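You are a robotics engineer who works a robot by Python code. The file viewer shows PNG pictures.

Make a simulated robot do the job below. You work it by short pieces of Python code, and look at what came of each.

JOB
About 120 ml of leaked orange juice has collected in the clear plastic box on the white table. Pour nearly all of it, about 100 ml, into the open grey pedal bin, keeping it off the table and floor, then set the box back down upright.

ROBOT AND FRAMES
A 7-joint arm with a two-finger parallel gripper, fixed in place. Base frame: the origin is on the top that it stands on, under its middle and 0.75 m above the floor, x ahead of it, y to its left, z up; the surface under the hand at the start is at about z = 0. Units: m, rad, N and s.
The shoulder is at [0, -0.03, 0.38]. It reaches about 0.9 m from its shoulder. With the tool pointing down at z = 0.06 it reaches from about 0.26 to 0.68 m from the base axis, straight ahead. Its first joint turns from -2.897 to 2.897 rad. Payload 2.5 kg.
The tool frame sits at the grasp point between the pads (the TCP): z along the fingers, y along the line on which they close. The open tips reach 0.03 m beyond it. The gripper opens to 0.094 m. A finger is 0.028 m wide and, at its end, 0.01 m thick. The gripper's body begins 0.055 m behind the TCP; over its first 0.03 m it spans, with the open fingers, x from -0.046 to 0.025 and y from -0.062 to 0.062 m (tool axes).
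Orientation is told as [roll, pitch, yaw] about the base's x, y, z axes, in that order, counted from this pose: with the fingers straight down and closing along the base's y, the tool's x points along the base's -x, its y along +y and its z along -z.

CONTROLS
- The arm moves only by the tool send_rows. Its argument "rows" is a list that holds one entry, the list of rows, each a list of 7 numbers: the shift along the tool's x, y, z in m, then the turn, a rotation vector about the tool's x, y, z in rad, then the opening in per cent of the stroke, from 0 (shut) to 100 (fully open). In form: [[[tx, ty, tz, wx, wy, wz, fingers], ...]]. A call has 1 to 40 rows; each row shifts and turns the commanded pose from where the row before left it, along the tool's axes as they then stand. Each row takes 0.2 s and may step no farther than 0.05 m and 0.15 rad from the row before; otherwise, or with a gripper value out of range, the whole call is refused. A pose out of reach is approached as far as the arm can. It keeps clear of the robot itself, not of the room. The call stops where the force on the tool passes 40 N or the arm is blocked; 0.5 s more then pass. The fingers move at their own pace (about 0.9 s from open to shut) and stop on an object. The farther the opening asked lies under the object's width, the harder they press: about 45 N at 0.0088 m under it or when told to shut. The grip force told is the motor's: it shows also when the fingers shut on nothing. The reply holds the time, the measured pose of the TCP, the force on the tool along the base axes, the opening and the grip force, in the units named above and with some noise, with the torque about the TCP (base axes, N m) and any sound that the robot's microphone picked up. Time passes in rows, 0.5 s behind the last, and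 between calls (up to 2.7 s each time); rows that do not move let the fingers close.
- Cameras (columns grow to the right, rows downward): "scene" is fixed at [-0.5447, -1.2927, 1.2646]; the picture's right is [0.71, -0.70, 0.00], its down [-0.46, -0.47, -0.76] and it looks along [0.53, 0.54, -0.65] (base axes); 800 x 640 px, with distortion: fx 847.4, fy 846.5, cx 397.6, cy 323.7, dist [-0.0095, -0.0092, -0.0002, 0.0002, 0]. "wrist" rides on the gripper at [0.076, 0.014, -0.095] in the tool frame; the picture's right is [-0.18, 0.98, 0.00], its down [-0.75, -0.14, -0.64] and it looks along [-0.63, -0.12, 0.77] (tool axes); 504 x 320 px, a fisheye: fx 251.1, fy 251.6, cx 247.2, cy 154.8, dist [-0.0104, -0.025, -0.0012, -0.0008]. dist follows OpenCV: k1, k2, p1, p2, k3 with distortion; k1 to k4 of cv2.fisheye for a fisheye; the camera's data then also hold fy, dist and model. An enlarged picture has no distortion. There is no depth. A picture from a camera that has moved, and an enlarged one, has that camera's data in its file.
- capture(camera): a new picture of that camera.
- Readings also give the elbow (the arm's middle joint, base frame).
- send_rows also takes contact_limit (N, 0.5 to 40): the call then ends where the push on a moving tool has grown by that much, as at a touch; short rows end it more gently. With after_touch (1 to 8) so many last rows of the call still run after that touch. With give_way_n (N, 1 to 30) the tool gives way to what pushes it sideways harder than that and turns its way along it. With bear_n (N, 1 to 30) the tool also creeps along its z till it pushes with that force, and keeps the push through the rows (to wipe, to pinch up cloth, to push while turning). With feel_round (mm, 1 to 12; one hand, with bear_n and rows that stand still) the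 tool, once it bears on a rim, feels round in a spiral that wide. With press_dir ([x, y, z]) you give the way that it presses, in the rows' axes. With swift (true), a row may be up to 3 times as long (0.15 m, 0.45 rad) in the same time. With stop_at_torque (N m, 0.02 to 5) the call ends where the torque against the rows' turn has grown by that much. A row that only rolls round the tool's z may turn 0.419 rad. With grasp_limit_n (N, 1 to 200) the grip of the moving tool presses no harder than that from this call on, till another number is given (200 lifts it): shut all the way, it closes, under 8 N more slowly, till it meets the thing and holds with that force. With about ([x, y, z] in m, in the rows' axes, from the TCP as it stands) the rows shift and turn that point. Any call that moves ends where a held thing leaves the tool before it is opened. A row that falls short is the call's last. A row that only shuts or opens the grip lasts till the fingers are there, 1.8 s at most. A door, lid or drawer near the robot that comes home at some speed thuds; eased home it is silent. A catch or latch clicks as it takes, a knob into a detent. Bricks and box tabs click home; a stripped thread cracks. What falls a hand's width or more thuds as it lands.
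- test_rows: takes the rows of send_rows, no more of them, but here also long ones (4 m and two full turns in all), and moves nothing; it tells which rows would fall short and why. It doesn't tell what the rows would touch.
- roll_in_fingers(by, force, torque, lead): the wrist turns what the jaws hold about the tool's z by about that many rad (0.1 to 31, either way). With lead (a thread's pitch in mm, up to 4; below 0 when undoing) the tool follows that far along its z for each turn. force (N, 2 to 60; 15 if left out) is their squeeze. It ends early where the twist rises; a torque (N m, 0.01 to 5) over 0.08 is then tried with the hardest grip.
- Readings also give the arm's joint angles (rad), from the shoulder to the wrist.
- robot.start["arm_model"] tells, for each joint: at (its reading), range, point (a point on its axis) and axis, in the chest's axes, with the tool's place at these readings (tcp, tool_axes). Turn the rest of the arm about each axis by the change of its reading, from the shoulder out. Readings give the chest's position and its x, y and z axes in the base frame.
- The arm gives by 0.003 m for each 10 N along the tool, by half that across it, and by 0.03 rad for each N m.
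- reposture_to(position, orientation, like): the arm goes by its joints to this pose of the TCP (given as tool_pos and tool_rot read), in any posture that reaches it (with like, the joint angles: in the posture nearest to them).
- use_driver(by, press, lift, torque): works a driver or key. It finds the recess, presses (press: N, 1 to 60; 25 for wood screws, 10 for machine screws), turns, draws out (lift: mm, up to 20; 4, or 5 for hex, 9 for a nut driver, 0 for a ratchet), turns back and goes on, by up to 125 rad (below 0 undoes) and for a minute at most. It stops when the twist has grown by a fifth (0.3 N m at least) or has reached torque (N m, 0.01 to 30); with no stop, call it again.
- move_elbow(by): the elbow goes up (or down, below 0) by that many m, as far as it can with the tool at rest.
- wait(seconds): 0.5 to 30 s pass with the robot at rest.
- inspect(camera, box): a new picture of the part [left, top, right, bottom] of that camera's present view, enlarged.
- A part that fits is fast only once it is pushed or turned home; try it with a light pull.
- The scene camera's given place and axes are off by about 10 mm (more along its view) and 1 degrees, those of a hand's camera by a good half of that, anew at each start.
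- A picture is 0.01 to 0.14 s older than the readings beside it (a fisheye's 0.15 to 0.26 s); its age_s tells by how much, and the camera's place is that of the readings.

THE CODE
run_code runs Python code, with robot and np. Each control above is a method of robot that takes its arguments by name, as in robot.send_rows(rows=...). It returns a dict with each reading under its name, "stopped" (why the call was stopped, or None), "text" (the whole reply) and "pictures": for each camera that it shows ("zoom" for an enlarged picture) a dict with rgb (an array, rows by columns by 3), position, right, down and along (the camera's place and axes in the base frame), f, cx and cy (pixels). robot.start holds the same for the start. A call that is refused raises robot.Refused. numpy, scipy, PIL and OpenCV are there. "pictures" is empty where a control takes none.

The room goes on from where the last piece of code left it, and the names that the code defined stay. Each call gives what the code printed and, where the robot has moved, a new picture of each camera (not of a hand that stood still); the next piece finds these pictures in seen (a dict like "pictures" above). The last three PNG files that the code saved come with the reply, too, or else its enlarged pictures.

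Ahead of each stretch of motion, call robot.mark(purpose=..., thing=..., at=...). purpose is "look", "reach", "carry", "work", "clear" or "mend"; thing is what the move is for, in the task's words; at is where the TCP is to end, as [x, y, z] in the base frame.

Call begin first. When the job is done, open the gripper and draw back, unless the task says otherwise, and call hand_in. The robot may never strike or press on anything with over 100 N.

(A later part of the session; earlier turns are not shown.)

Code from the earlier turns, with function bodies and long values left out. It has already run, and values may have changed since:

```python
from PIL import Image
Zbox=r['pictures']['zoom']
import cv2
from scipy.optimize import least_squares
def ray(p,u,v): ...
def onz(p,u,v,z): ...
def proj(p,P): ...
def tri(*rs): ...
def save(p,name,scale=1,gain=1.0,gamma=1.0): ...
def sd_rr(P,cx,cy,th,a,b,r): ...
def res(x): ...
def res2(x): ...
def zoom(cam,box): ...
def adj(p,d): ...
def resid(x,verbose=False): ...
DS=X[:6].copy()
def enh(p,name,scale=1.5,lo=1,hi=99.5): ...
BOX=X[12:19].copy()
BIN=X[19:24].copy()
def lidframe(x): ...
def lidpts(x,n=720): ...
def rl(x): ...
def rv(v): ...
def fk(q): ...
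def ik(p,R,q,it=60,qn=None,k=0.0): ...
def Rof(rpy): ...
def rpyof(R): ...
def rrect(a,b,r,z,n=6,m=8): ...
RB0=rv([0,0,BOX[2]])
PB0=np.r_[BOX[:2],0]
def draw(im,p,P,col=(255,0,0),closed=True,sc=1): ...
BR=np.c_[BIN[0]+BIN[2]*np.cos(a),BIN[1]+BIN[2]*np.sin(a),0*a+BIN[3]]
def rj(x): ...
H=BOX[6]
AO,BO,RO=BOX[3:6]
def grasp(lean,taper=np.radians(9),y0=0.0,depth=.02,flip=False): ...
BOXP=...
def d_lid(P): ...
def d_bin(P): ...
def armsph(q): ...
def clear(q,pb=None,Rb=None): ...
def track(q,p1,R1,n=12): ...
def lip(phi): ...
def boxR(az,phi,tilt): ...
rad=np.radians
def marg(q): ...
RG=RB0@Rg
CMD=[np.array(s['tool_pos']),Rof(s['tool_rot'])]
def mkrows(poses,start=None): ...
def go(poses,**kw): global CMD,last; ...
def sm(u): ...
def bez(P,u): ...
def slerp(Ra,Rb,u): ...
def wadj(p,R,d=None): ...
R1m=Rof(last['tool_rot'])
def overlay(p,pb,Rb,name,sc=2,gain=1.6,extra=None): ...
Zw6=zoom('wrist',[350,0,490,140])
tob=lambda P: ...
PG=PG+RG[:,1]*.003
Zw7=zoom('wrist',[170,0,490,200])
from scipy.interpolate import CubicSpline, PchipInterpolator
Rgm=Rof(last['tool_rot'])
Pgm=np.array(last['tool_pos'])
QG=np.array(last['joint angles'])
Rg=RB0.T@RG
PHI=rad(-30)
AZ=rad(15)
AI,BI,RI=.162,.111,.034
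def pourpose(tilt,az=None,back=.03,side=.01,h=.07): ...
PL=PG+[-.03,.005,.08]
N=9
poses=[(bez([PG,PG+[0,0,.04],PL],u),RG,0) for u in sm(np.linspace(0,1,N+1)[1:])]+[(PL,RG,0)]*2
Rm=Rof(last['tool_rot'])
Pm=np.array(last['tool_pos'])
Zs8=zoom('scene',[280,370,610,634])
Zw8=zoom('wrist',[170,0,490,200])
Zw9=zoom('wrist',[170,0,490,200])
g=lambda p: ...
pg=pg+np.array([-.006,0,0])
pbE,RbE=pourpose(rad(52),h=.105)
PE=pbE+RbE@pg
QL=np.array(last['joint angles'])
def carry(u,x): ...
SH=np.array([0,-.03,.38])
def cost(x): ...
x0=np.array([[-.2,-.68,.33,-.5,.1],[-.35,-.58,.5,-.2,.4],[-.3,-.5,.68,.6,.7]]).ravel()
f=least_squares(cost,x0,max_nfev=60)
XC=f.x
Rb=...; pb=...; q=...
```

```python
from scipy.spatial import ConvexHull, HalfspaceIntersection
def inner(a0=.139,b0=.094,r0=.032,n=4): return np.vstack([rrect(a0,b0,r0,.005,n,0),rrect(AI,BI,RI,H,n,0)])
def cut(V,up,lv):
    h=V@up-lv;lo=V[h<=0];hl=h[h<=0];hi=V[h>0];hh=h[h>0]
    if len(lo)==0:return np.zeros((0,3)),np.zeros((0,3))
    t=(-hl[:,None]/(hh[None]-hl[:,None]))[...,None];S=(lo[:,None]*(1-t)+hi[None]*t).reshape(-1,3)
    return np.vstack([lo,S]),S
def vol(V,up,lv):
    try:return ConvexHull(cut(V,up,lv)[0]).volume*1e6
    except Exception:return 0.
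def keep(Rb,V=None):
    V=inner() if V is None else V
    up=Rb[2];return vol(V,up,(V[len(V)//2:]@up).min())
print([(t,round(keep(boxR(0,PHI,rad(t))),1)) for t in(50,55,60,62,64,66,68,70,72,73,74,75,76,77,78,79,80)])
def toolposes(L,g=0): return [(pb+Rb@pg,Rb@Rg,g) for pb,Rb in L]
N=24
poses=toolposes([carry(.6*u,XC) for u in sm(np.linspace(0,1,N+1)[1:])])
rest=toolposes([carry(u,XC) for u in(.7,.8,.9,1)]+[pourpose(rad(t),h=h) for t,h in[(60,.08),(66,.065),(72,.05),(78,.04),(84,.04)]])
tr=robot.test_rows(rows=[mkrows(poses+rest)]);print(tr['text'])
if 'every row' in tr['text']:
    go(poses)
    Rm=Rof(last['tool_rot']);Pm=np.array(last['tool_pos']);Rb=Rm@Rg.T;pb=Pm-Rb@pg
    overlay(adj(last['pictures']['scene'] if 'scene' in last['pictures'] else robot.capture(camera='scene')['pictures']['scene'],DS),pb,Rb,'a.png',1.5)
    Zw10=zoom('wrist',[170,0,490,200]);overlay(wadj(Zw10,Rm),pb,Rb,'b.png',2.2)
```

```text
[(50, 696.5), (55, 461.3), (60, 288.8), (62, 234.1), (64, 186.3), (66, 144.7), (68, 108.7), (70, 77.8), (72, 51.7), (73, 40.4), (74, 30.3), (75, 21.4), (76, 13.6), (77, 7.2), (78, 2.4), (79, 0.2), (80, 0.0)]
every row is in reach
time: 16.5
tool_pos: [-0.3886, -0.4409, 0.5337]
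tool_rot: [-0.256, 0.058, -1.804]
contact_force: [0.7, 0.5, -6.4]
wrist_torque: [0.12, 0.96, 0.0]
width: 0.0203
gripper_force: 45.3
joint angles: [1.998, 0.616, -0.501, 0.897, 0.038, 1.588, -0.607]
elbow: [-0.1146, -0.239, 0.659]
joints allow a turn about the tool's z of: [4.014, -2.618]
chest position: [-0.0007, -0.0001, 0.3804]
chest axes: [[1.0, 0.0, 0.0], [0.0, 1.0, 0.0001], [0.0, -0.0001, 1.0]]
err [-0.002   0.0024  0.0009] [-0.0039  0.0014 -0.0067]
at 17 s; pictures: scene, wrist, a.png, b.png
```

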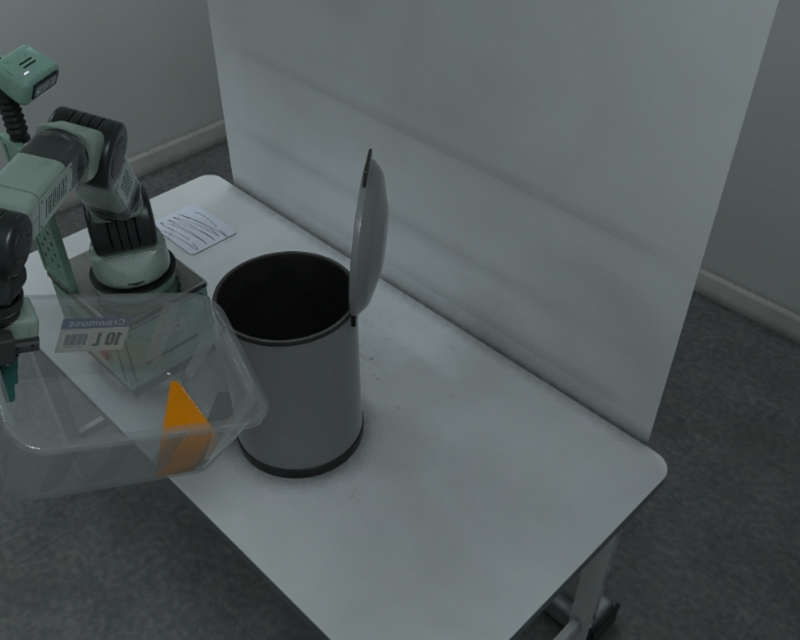

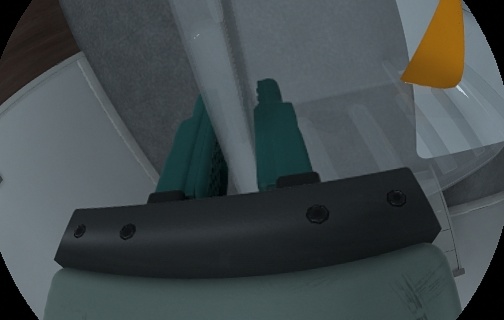

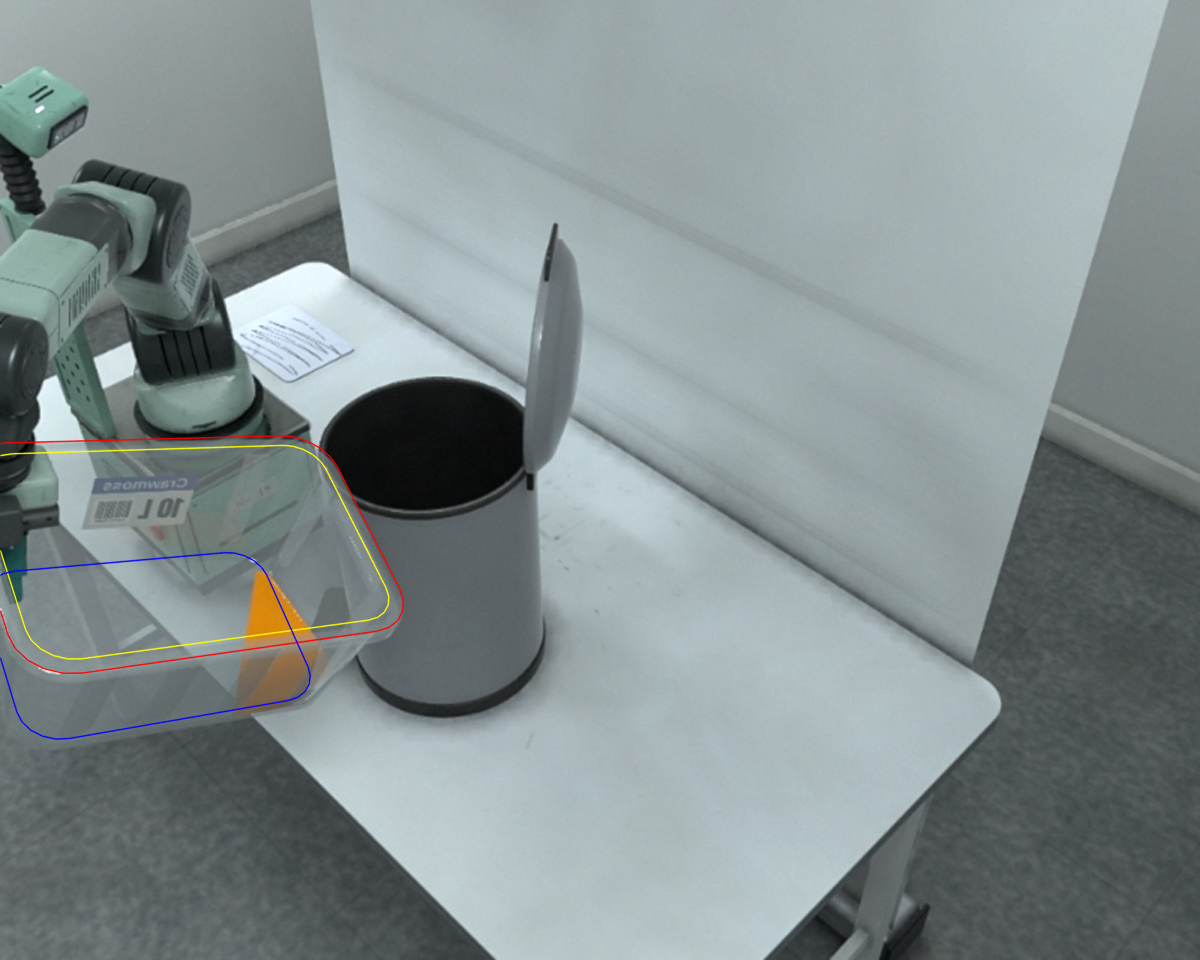

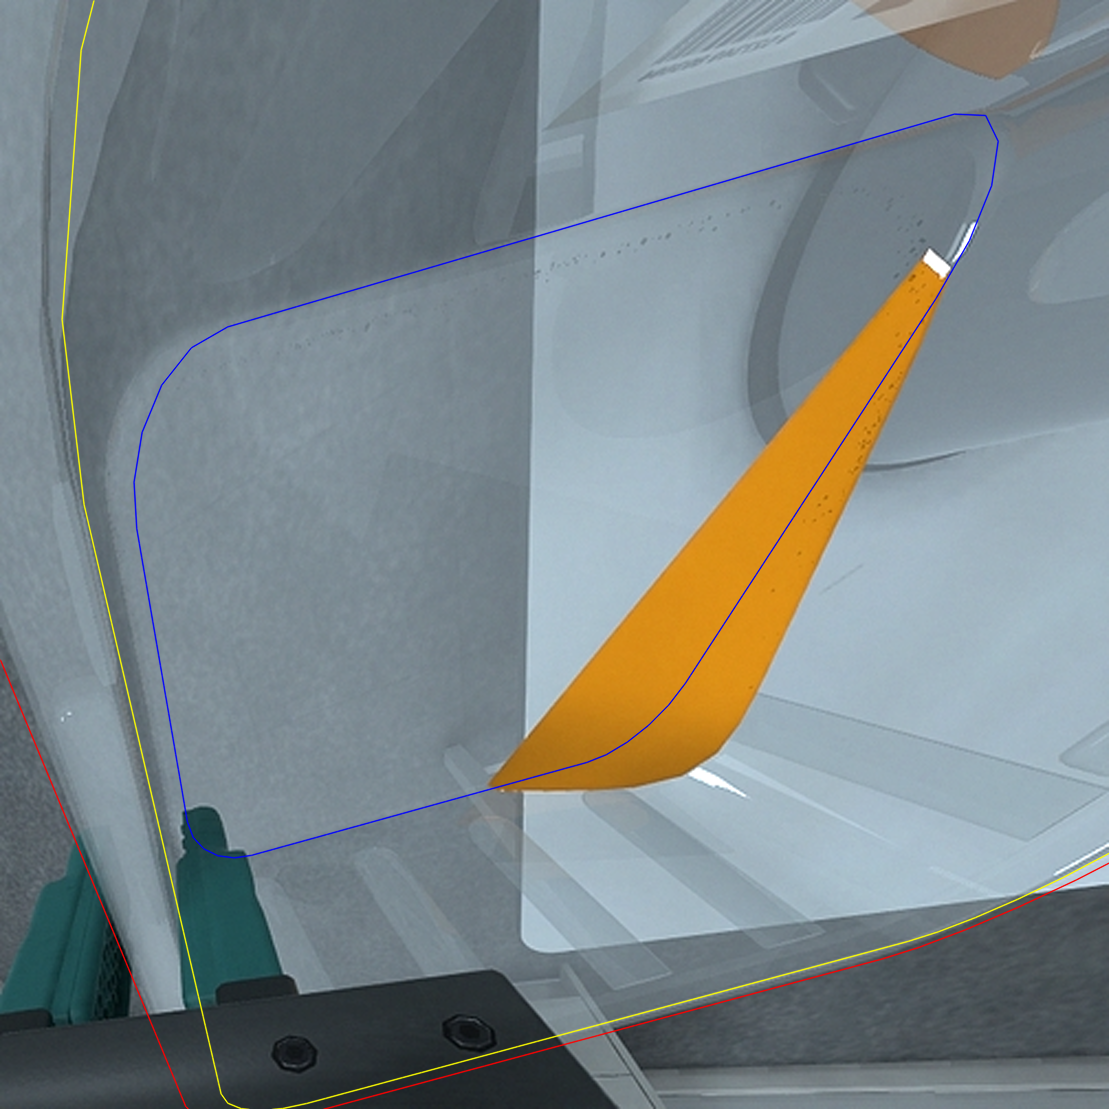

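```python
OBS=[dict(R=Rm,P=Pm,w=zoom('wrist',[380,0,500,130]),s=zoom('scene',[130,350,290,490]))]
def path2(v):
    if v<=1:return carry(v,XC)
    w=(v-1)/.05
    return pourpose(rad(52+8*w),h=.105-.023*w)
N=22
L=[path2(.6+.45*u) for u in sm(np.linspace(0,1,N+1)[1:])]
poses=toolposes(L+[L[-1]]*3)
go(poses)
def look(sbox=[170,200,390,376]):
    global Rm,Pm,Rb,pb
    Rm=Rof(last['tool_rot']);Pm=np.array(last['tool_pos']);Rb=Rm@Rg.T;pb=Pm-Rb@pg
    o=dict(R=Rm,P=Pm,w=zoom('wrist',[400,20,504,160]),s=zoom('scene',sbox));OBS.append(o)
    overlay(adj(o['s'],DS),pb,Rb,'a.png',1.5,extra=[BR]);overlay(wadj(o['w'],Rm),pb,Rb,'b.png',2.2,extra=[BR])
    print('tilt',np.degrees(np.arccos(Rb[2,2])),'lip',pb+Rb@lip(PHI),clear(np.array(last['joint angles']),pb,Rb))
look()
```

```text
time: 22.4
tool_pos: [-0.0848, -0.5011, 0.7038]
tool_rot: [-0.774, 0.326, -0.896]
contact_force: [-0.6, -0.7, -7.4]
mean force: [0.02, -0.03, -6.67]
wrist_torque: [-0.59, 0.06, 0.03]
width: 0.0189
gripper_force: 45.5
joint angles: [1.18, 0.229, -0.353, 1.114, -0.702, 1.529, -0.826]
elbow: [0.0297, -0.1435, 0.7279]
joints allow a turn about the tool's z of: [3.84, -2.094]
chest position: [-0.0007, -0.0001, 0.3804]
chest axes: [[1.0, 0.0, 0.0], [0.0, 1.0, 0.0001], [0.0, -0.0001, 1.0]]
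err [-0.001   0.      0.0016] [ 0.0003 -0.0004 -0.0034]
tilt 59.971294340554365 lip [ 0.0698 -0.3758  0.4283] {'arm-lid': 0.163, 'arm-bin': 0.154, 'box-lid': 0.085, 'box-bin': 0.043, 'box-arm': 0.096, 'low': 0.373}
at 22 s; pictures: scene, wrist, a.png, b.png
```

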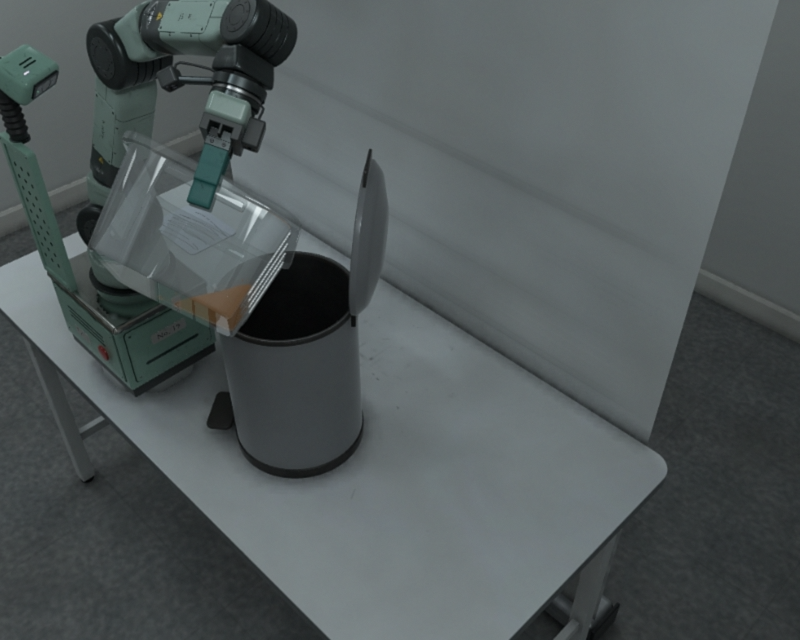

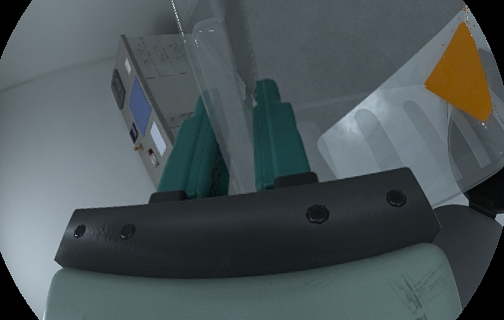

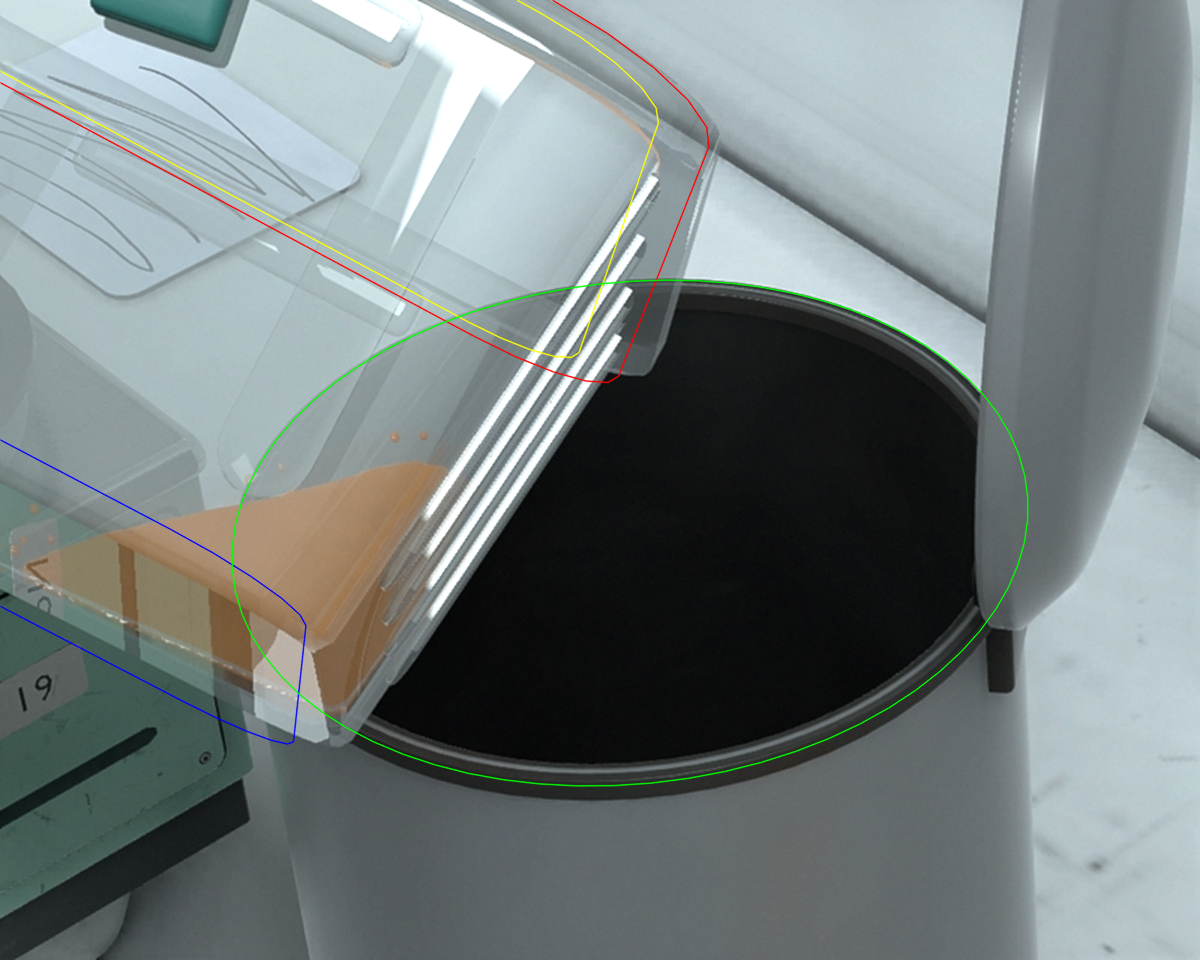

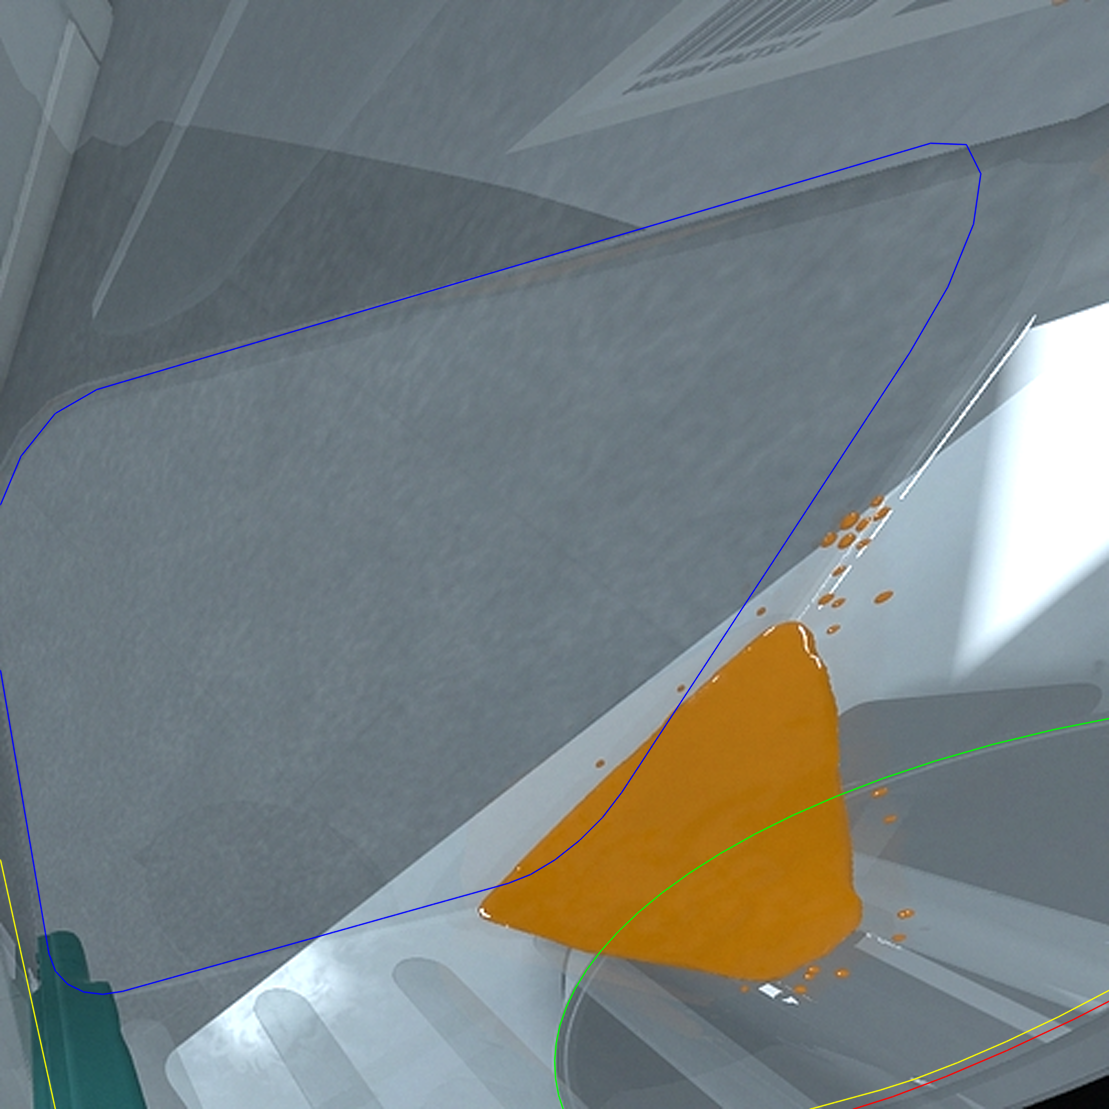

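```python
Zs11=zoom('scene',[60,115,340,345]);enh(Zs11,'a.png',1.6)
Zw11=zoom('wrist',[170,0,490,200]);enh(Zw11,'b.png',2.2)
Zw12=zoom('wrist',[440,100,504,220]);enh(Zw12,'c.png',2.2);print({k:v for k,v in Zw12.items() if k!='rgb'})
A6=wadj(Zw6,R1m);AB=adj(Zbox,DS)
for a,b in[((370,388),(215,397)),((586,233),(810,148)),((367,281),(363,287)),((584,337),(530,300)),((558,828),(168,947)),((720,785),(279,916)),((880,742),(385,885))]:
    P,e=tri(ray(AB,a[0]/1.5,a[1]/1.5),ray(A6,b[0]/2.2,b[1]/2.2));print(tob(P),np.round(e,4))
```

```text
{'position': array([-0.0597, -0.4101,  0.783 ]), 'right': array([ 0.5222,  0.4744, -0.7086]), 'down': array([ 0.8281, -0.4806,  0.2885]), 'along': array([-0.2037, -0.7375, -0.6438]), 'f': 502.8, 'cx': -498.2, 'cy': 229.1, 'age_s': 0.185}
[-0.049   0.1059  0.051 ] [0.0006 0.0006]
[0.0503 0.1136 0.1144] [0.0002 0.0002]
[-0.0497  0.1127  0.1165] [0.0002 0.0002]
[0.0507 0.1068 0.0504] [0.0001 0.0001]
[-0.0303 -0.1016  0.0208] [0.0012 0.0012]
[ 0.0402 -0.101   0.0218] [0.0023 0.0023]
[ 0.11   -0.1005  0.0212] [0.0015 0.0015]
at 24 s; pictures: a.png, b.png, c.png
```

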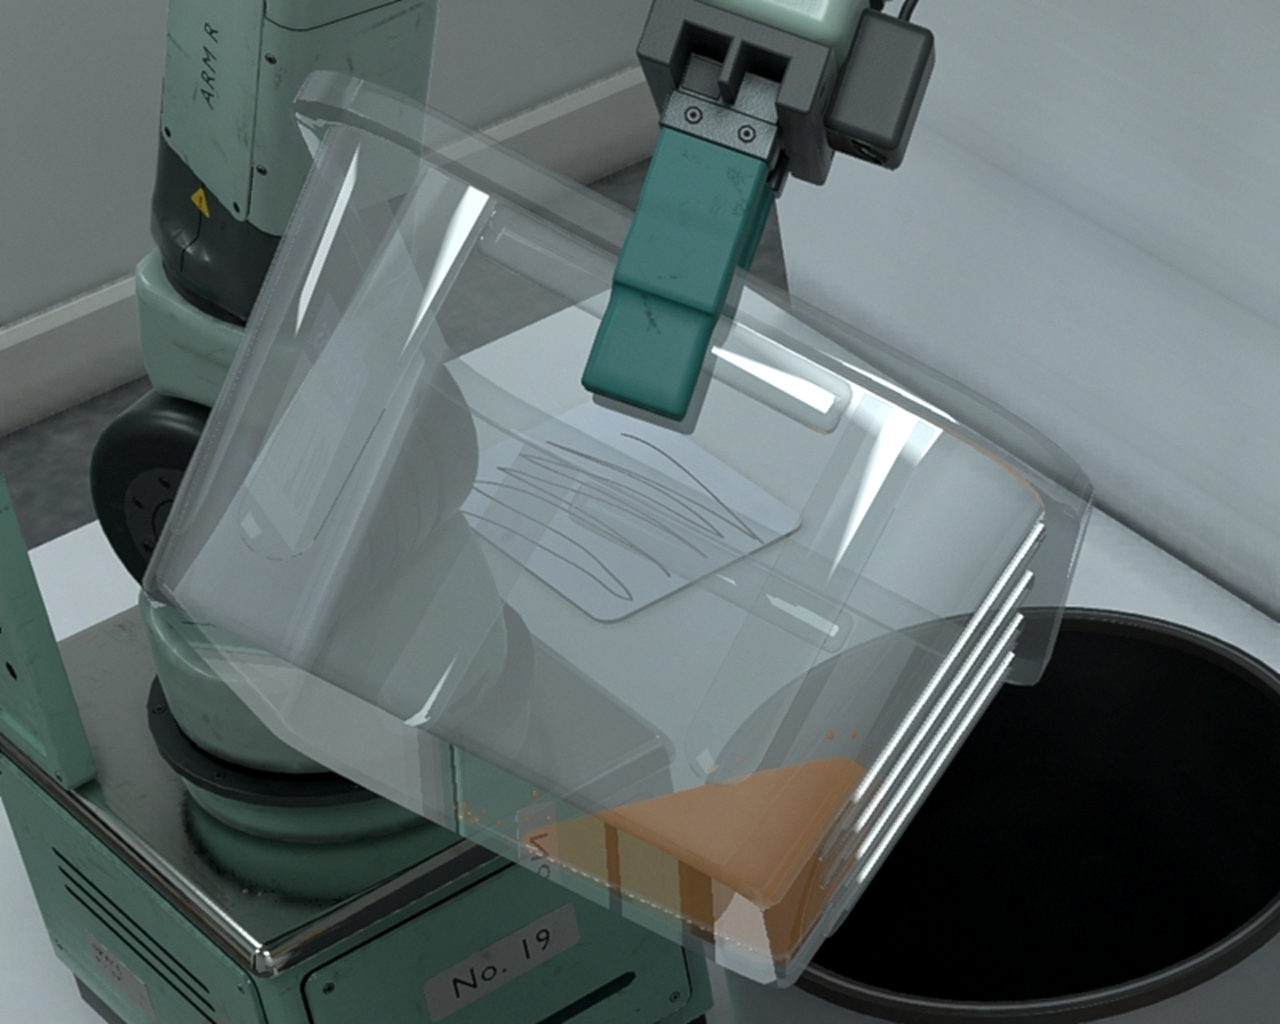

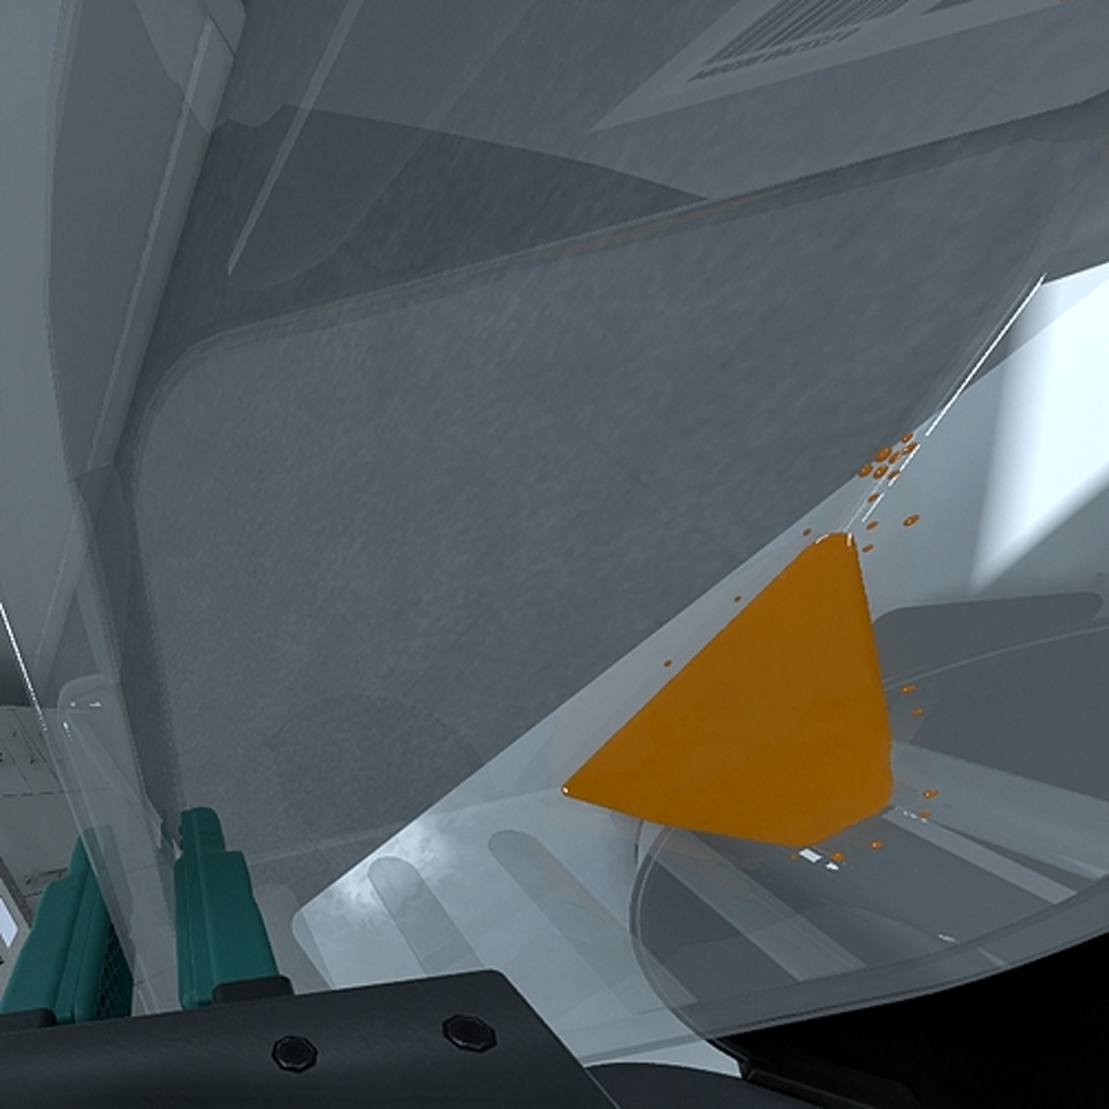

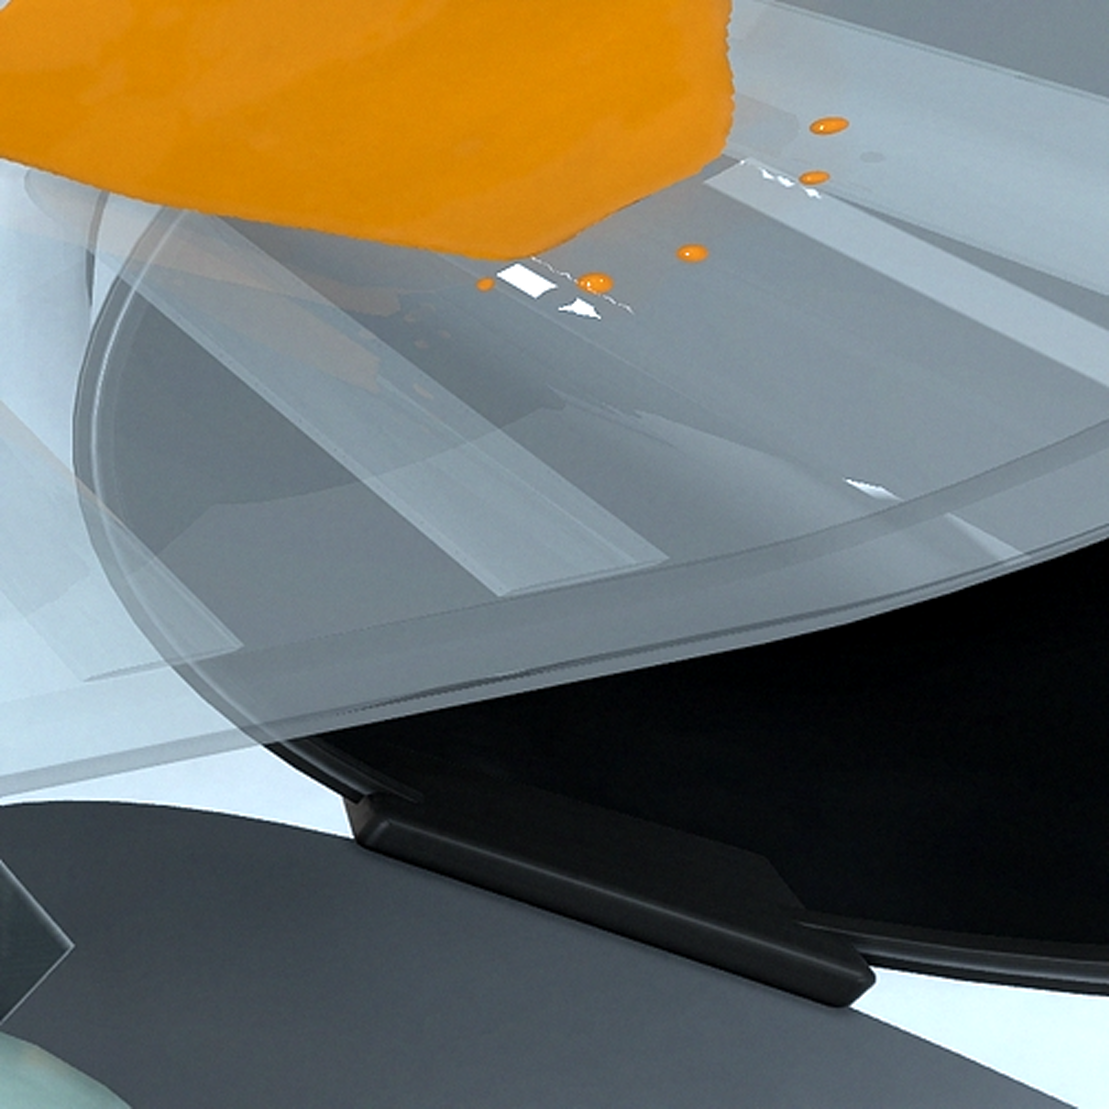

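```python
def onray(p,u,v,Pb):
    o,d=ray(p,u,v);P=PB0+RB0@Pb;return tob(o+d*((P-o)@d))
F=np.array([onray(A6,215/2.2,397/2.2,np.array([-.049,.1059,.051])),onray(A6,168/2.2,947/2.2,np.array([-.0303,-.1016,.0208])),onray(A6,279/2.2,916/2.2,np.array([.0402,-.101,.0218]))])
RIMD=rrect(AO-.001,BO-.001,RO,H,60,400)
def fitpose(Pm,Rm,Zw,fp,rimw=None,rims=None):
    def pose(x):
        Rb=Rm@Rg.T@rv(x[3:]);return Pm-Rb@(pg-x[:3]),Rb
    def r(x):
        pb,Rb=pose(x);o=list(((proj(wadj(Zw,Rm),F@Rb.T+pb)-np.array(fp)/2.2)/.8).ravel())
        if rimw: 
            a=proj(wadj(rimw[0],Rm),RIMD[RIMD[:,1]<0]@Rb.T+pb);o+=[np.linalg.norm(a-np.array(p)/2.2,axis=1).min()/2 for p in rimw[1]]
        if rims:
            a=proj(adj(rims[0],DS),RIMD@Rb.T+pb);o+=[np.linalg.norm(a-np.array(p)/1.6,axis=1).min()/5 for p in rims[1]]
        return np.r_[o,x[:3]/.002,x[3:]/.06]
    f=least_squares(r,np.zeros(6),x_scale=.01);print('dx',f.x[:3],'drot deg',np.degrees(f.x[3:]),np.round(f.fun,1));return pose(f.x)
pb11,Rb11=fitpose(Pm,Rm,Zw11,[(591,131),(385,857),(505,831)],(Zw12,[(2,797),(330,732),(800,632),(950,592),(1107,538)]),(Zs11,[(330,71),(560,182),(900,358),(1050,443),(1068,590)]))
pb10,Rb10=fitpose(OBS[0]['P'],OBS[0]['R'],Zw10,[(543,131),(374,849),(486,818)])
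pb7,Rb7=fitpose(Pgm,Rgm,Zw7,[(571,103),(381,846),(499,816)])
def desc(pb,Rb):
    up=Rb[2];ph=np.arctan2(-up[1],-up[0]);print('tilt %.1f phi %.1f'%(np.degrees(np.arccos(up[2])),np.degrees(ph)),'lip',pb+Rb@lip(ph),'keep',keep(Rb))
desc(pb7,Rb7);print(pb7);desc(pb10,Rb10);desc(pb11,Rb11)
def mask(Z):
    im=Z['rgb'].astype(float);m=((im[...,0]-im[...,2])/(im[...,0]+im[...,2]+1)>.4).astype(np.uint8)
    m=cv2.morphologyEx(m,cv2.MORPH_CLOSE,np.ones((2,2),np.uint8)) if False else m
    cs,_=cv2.findContours(m,cv2.RETR_EXTERNAL,cv2.CHAIN_APPROX_NONE);return max(cs,key=cv2.contourArea)[:,0].astype(float)
def surf(Z,pb,Rb,V,lv):
    S=cut(V,Rb[2],lv)[1];a=proj(Z,S@Rb.T+pb);return a[ConvexHull(a).vertices]
def cres(c,poly): 
    pl=poly.astype(np.float32);return np.array([cv2.pointPolygonTest(pl,(float(u),float(v)),True)-.5 for u,v in c])
data=[(wadj(Zw10,OBS[0]['R']),pb10,Rb10,mask(Zw10)[::6]),(wadj(Zw11,Rm),pb11,Rb11,mask(Zw11)[::4])]
V=inner()
for i,(Z,pb_,Rb_,c) in enumerate(data):
    l0=(V@Rb_[2]).min()
    f=least_squares(lambda x:cres(c,surf(Z,pb_,Rb_,V,l0+x[0])),[.03],diff_step=1e-2);print(f.x,np.std(f.fun),vol(V,Rb_[2],l0+f.x[0]))
    im=cv2.resize(Z['rgb'],None,fx=2.2,fy=2.2);cv2.polylines(im,[np.int32(surf(Z,pb_,Rb_,V,l0+f.x[0])*2.2+.6)],True,(0,255,0));Image.fromarray(im).save('ab'[i]+'.png')
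```

```text
dx [-0.0016  0.0028 -0.0018] drot deg [-0.9053 -2.9575 -1.9488] [-0.3  0.2  0.8 -0.6  2.1 -0.5  0.6  0.1  0.7  0.4  0.8  0.5  1.   1.   0.3  1.1 -0.8  1.4 -0.9 -0.3 -0.9 -0.6]
dx [-0.0006  0.0016  0.0015] drot deg [-0.8707  0.7537 -1.196 ] [ 0.1  0.2 -1.3 -0.4  1.2 -0.3 -0.3  0.8  0.8 -0.3  0.2 -0.3]
dx [-0.0012  0.0013  0.0008] drot deg [-0.3033  0.0149 -0.939 ] [ 0.1  0.2 -0.3  0.   0.3 -0.5 -0.6  0.7  0.4 -0.1  0.  -0.3]
tilt 1.5 phi 14.8 lip [ 0.2891 -0.7999  0.1445] keep 8621.815384436404
[ 0.1032 -0.7927 -0.003 ]
tilt 27.4 phi -26.2 lip [-0.1151 -0.5902  0.399 ] keep 3129.8987668344857
tilt 56.9 phi -28.5 lip [ 0.0851 -0.3809  0.4378] keep 397.2123313150251
[0.0329] 2.722000871796666 124.84643590498963
[0.0355] 3.6868786925768964 110.13842541334562
at 24 s; pictures: a.png, b.png
```

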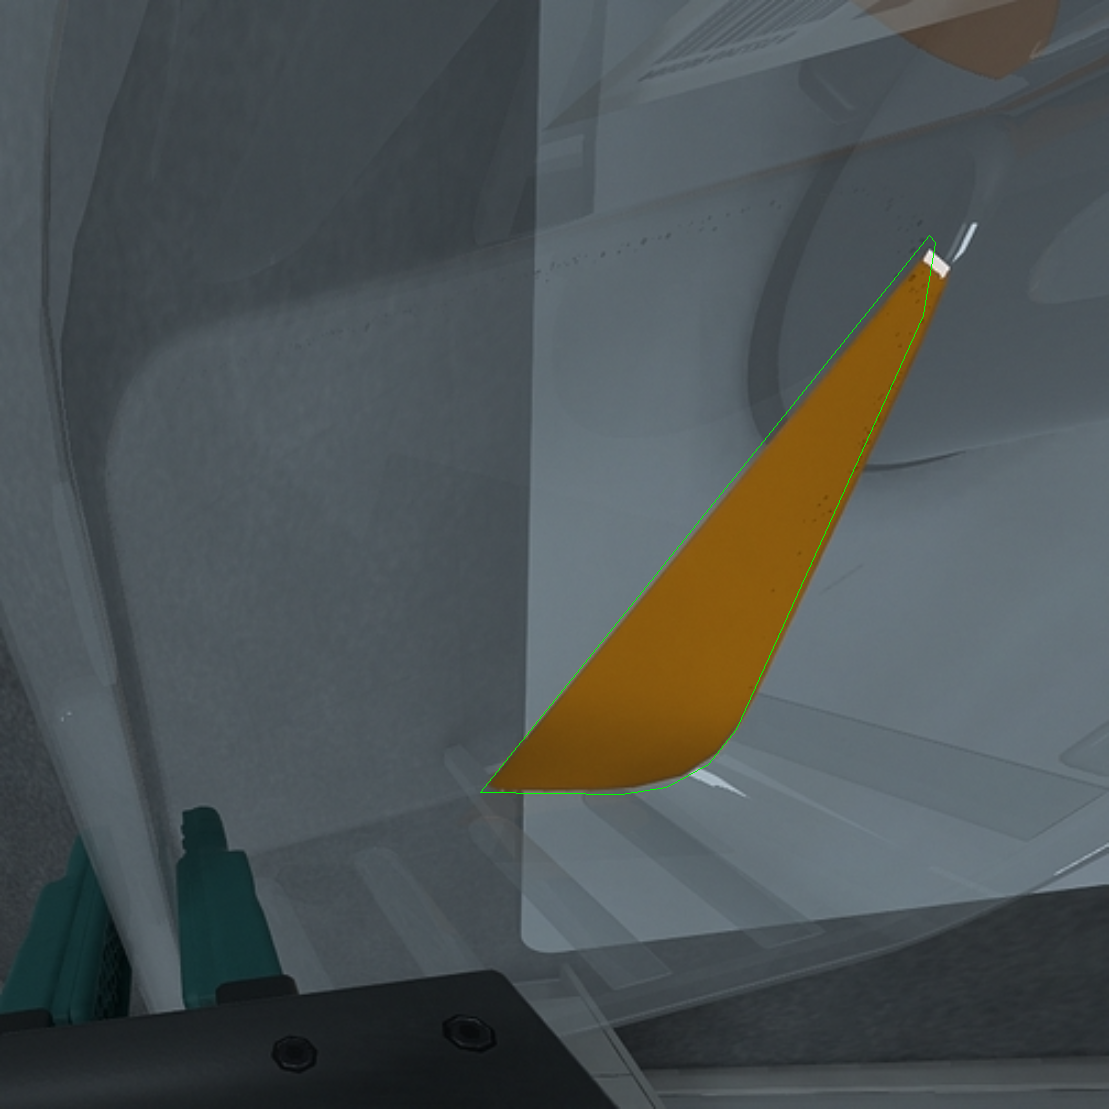

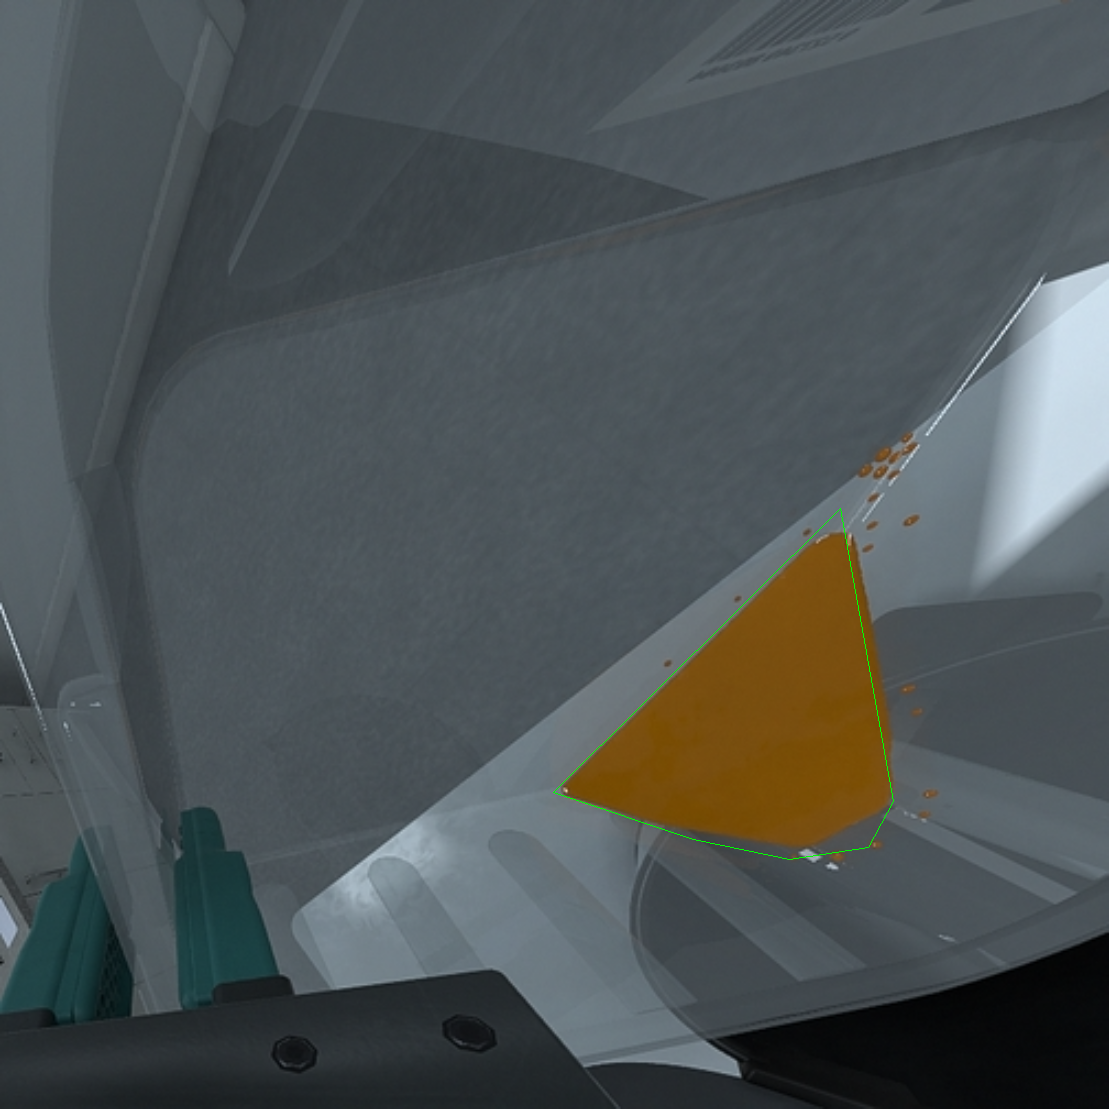

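```python
def inner2(a0,b0,r0): return np.vstack([rrect(a0,b0,r0,.005,2,0),rrect(AI,BI,r0,H,2,0)])
Z,pb_,Rb_,c=data[1]
def r_(x):
    V=inner2(*x[1:]);l0=(V@Rb_[2]).min()
    return np.r_[cres(c,surf(Z,pb_,Rb_,V,l0+x[0]))/3,(x[1]-.141)/.002,(x[2]-.094)/.002]
f=least_squares(r_,[.033,.141,.094,.027],diff_step=1e-3);V2=inner2(*f.x[1:]);print(f.x,np.std(f.fun)*3,vol(V2,Rb_[2],(V2@Rb_[2]).min()+f.x[0]))
print([(t,round(keep(boxR(0,PHI,rad(t)),V2),1)) for t in(64,66,68,70,72,73,74,75,76,77,78,79,80,81)])
pg0,Rg0=pg.copy(),Rg.copy()
pg=Rb11.T@(Pm-pb11);Rg=Rb11.T@Rm
def curbox():
    Rb=CMD[1]@Rg.T;return CMD[0]-Rb@pg,Rb
def blend(A,B,u):
    l=lip(PHI);R=slerp(A[1],B[1],u);L=(A[0]+A[1]@l)*(1-u)+(B[0]+B[1]@l)*u;return L-R@l,R
pp=lambda t,h=.055:pourpose(rad(t),back=.012,side=.012,h=h)
A=curbox();B=pp(73)
prof=PchipInterpolator([0,1,8,24],[0,.03,.58,1])
L=[blend(A,B,float(prof(i))) for i in range(1,25)]
q=np.array(last['joint angles'])
for pb_,Rb_ in L[::6]+[B,pp(78),pp(82)]:
    q,e=track(q,pb_+Rb_@pg,Rb_@Rg,3);cl=clear(q,pb_,Rb_);print(np.round(q,2),round(e,4),cl)
    assert min(cl.values())>.03 and e<.002
robot.mark(purpose='work',thing='orange juice from the box into the pedal bin',at=toolposes([pp(77)])[0][0].tolist())
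go(toolposes(L+[B]*8))
def measure(name='b.png'):
    global Rm,Pm,Rb,pb,Zm,Zsm
    Rm=Rof(last['tool_rot']);Pm=np.array(last['tool_pos']);Rb=Rm@Rg.T;pb=Pm-Rb@pg
    Zm=zoom('wrist',[420,40,504,170]);Z=wadj(Zm,Rm);c=mask(Z)[::3];l0=(V2@Rb[2]).min()
    f=least_squares(lambda x:cres(c,surf(Z,pb,Rb,V2,l0+x[0])),[.015],diff_step=1e-2,bounds=(.001,.05),loss='soft_l1')
    print('depth',f.x,np.std(f.fun),'vol',vol(V2,Rb[2],l0+f.x[0]),'geom keep',keep(Rb,V2));desc(pb,Rb)
    im=cv2.resize(np.clip(Z['rgb']*1.5,0,255).astype(np.uint8),None,fx=2.2,fy=2.2);cv2.polylines(im,[np.int32(surf(Z,pb,Rb,V2,l0+f.x[0])*2.2+.6)],True,(0,255,0))
    for a in proj(Z,F@Rb.T+pb):cv2.circle(im,tuple(int(v) for v in a*2.2),3,(255,0,0))
    Image.fromarray(im).save(name)
    Zsm=zoom('scene',[170,200,390,376]);save(Zsm,'a.png',1.5,1.6);OBS.append(dict(R=Rm,P=Pm,w=Zm,s=Zsm))
measure()
```

```text
[0.0345 0.1419 0.0921 0.0265] 2.095135536613088 100.31841109472656
[(64, 195.4), (66, 151.9), (68, 114.0), (70, 81.4), (72, 53.6), (73, 41.5), (74, 30.6), (75, 21.0), (76, 13.0), (77, 6.8), (78, 2.6), (79, 0.4), (80, 0.0), (81, 0.0)]
[ 1.17  0.22 -0.35  1.12 -0.72  1.53 -0.81] 0.0 {'arm-lid': 0.16, 'arm-bin': 0.154, 'box-lid': 0.079, 'box-bin': 0.043, 'box-arm': 0.096, 'low': 0.374}
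[ 1.03  0.19 -0.32  1.22 -0.9   1.57 -0.69] 0.0 {'arm-lid': 0.126, 'arm-bin': 0.154, 'box-lid': 0.068, 'box-bin': 0.04, 'box-arm': 0.096, 'low': 0.376}
[ 0.97  0.19 -0.3   1.26 -0.98  1.6  -0.63] 0.0 {'arm-lid': 0.109, 'arm-bin': 0.154, 'box-lid': 0.061, 'box-bin': 0.039, 'box-arm': 0.095, 'low': 0.377}
[ 0.93  0.19 -0.29  1.29 -1.04  1.62 -0.6 ] 0.0 {'arm-lid': 0.099, 'arm-bin': 0.154, 'box-lid': 0.056, 'box-bin': 0.038, 'box-arm': 0.094, 'low': 0.378}
[ 0.92  0.19 -0.29  1.3  -1.05  1.63 -0.59] 0.0 {'arm-lid': 0.095, 'arm-bin': 0.154, 'box-lid': 0.054, 'box-bin': 0.038, 'box-arm': 0.093, 'low': 0.378}
[ 0.86  0.2  -0.27  1.3  -1.14  1.7  -0.55] 0.0 {'arm-lid': 0.087, 'arm-bin': 0.154, 'box-lid': 0.046, 'box-bin': 0.048, 'box-arm': 0.089, 'low': 0.386}
[ 0.81  0.22 -0.26  1.3  -1.21  1.75 -0.53] 0.0 {'arm-lid': 0.08, 'arm-bin': 0.154, 'box-lid': 0.039, 'box-bin': 0.056, 'box-arm': 0.085, 'low': 0.385}
time: 30.0
tool_pos: [-0.0012, -0.4789, 0.7069]
tool_rot: [-1.041, 0.456, -0.974]
contact_force: [0.1, -0.8, -7.0]
mean force: [0.12, -0.21, -6.55]
wrist_torque: [-0.5, -0.21, 0.0]
width: 0.0188
gripper_force: 44.8
joint angles: [0.913, 0.19, -0.302, 1.295, -1.047, 1.634, -0.588]
elbow: [0.0541, -0.1184, 0.732]
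joints allow a turn about the tool's z of: [3.491, -2.443]
chest position: [-0.0007, -0.0001, 0.3804]
chest axes: [[1.0, 0.0, 0.0], [0.0, 1.0, 0.0001], [0.0, -0.0001, 1.0]]
err [-0.0015 -0.0007  0.    ] [ 0.0034 -0.002  -0.0042]
depth [0.0216] 4.387568280784087 vol 73.97334959988993 geom keep 43.438060704857115
tilt 72.8 phi -30.2 lip [ 0.0867 -0.3689  0.4002] keep 42.06432457636809
at 31 s; pictures: scene, wrist, b.png, a.png
```

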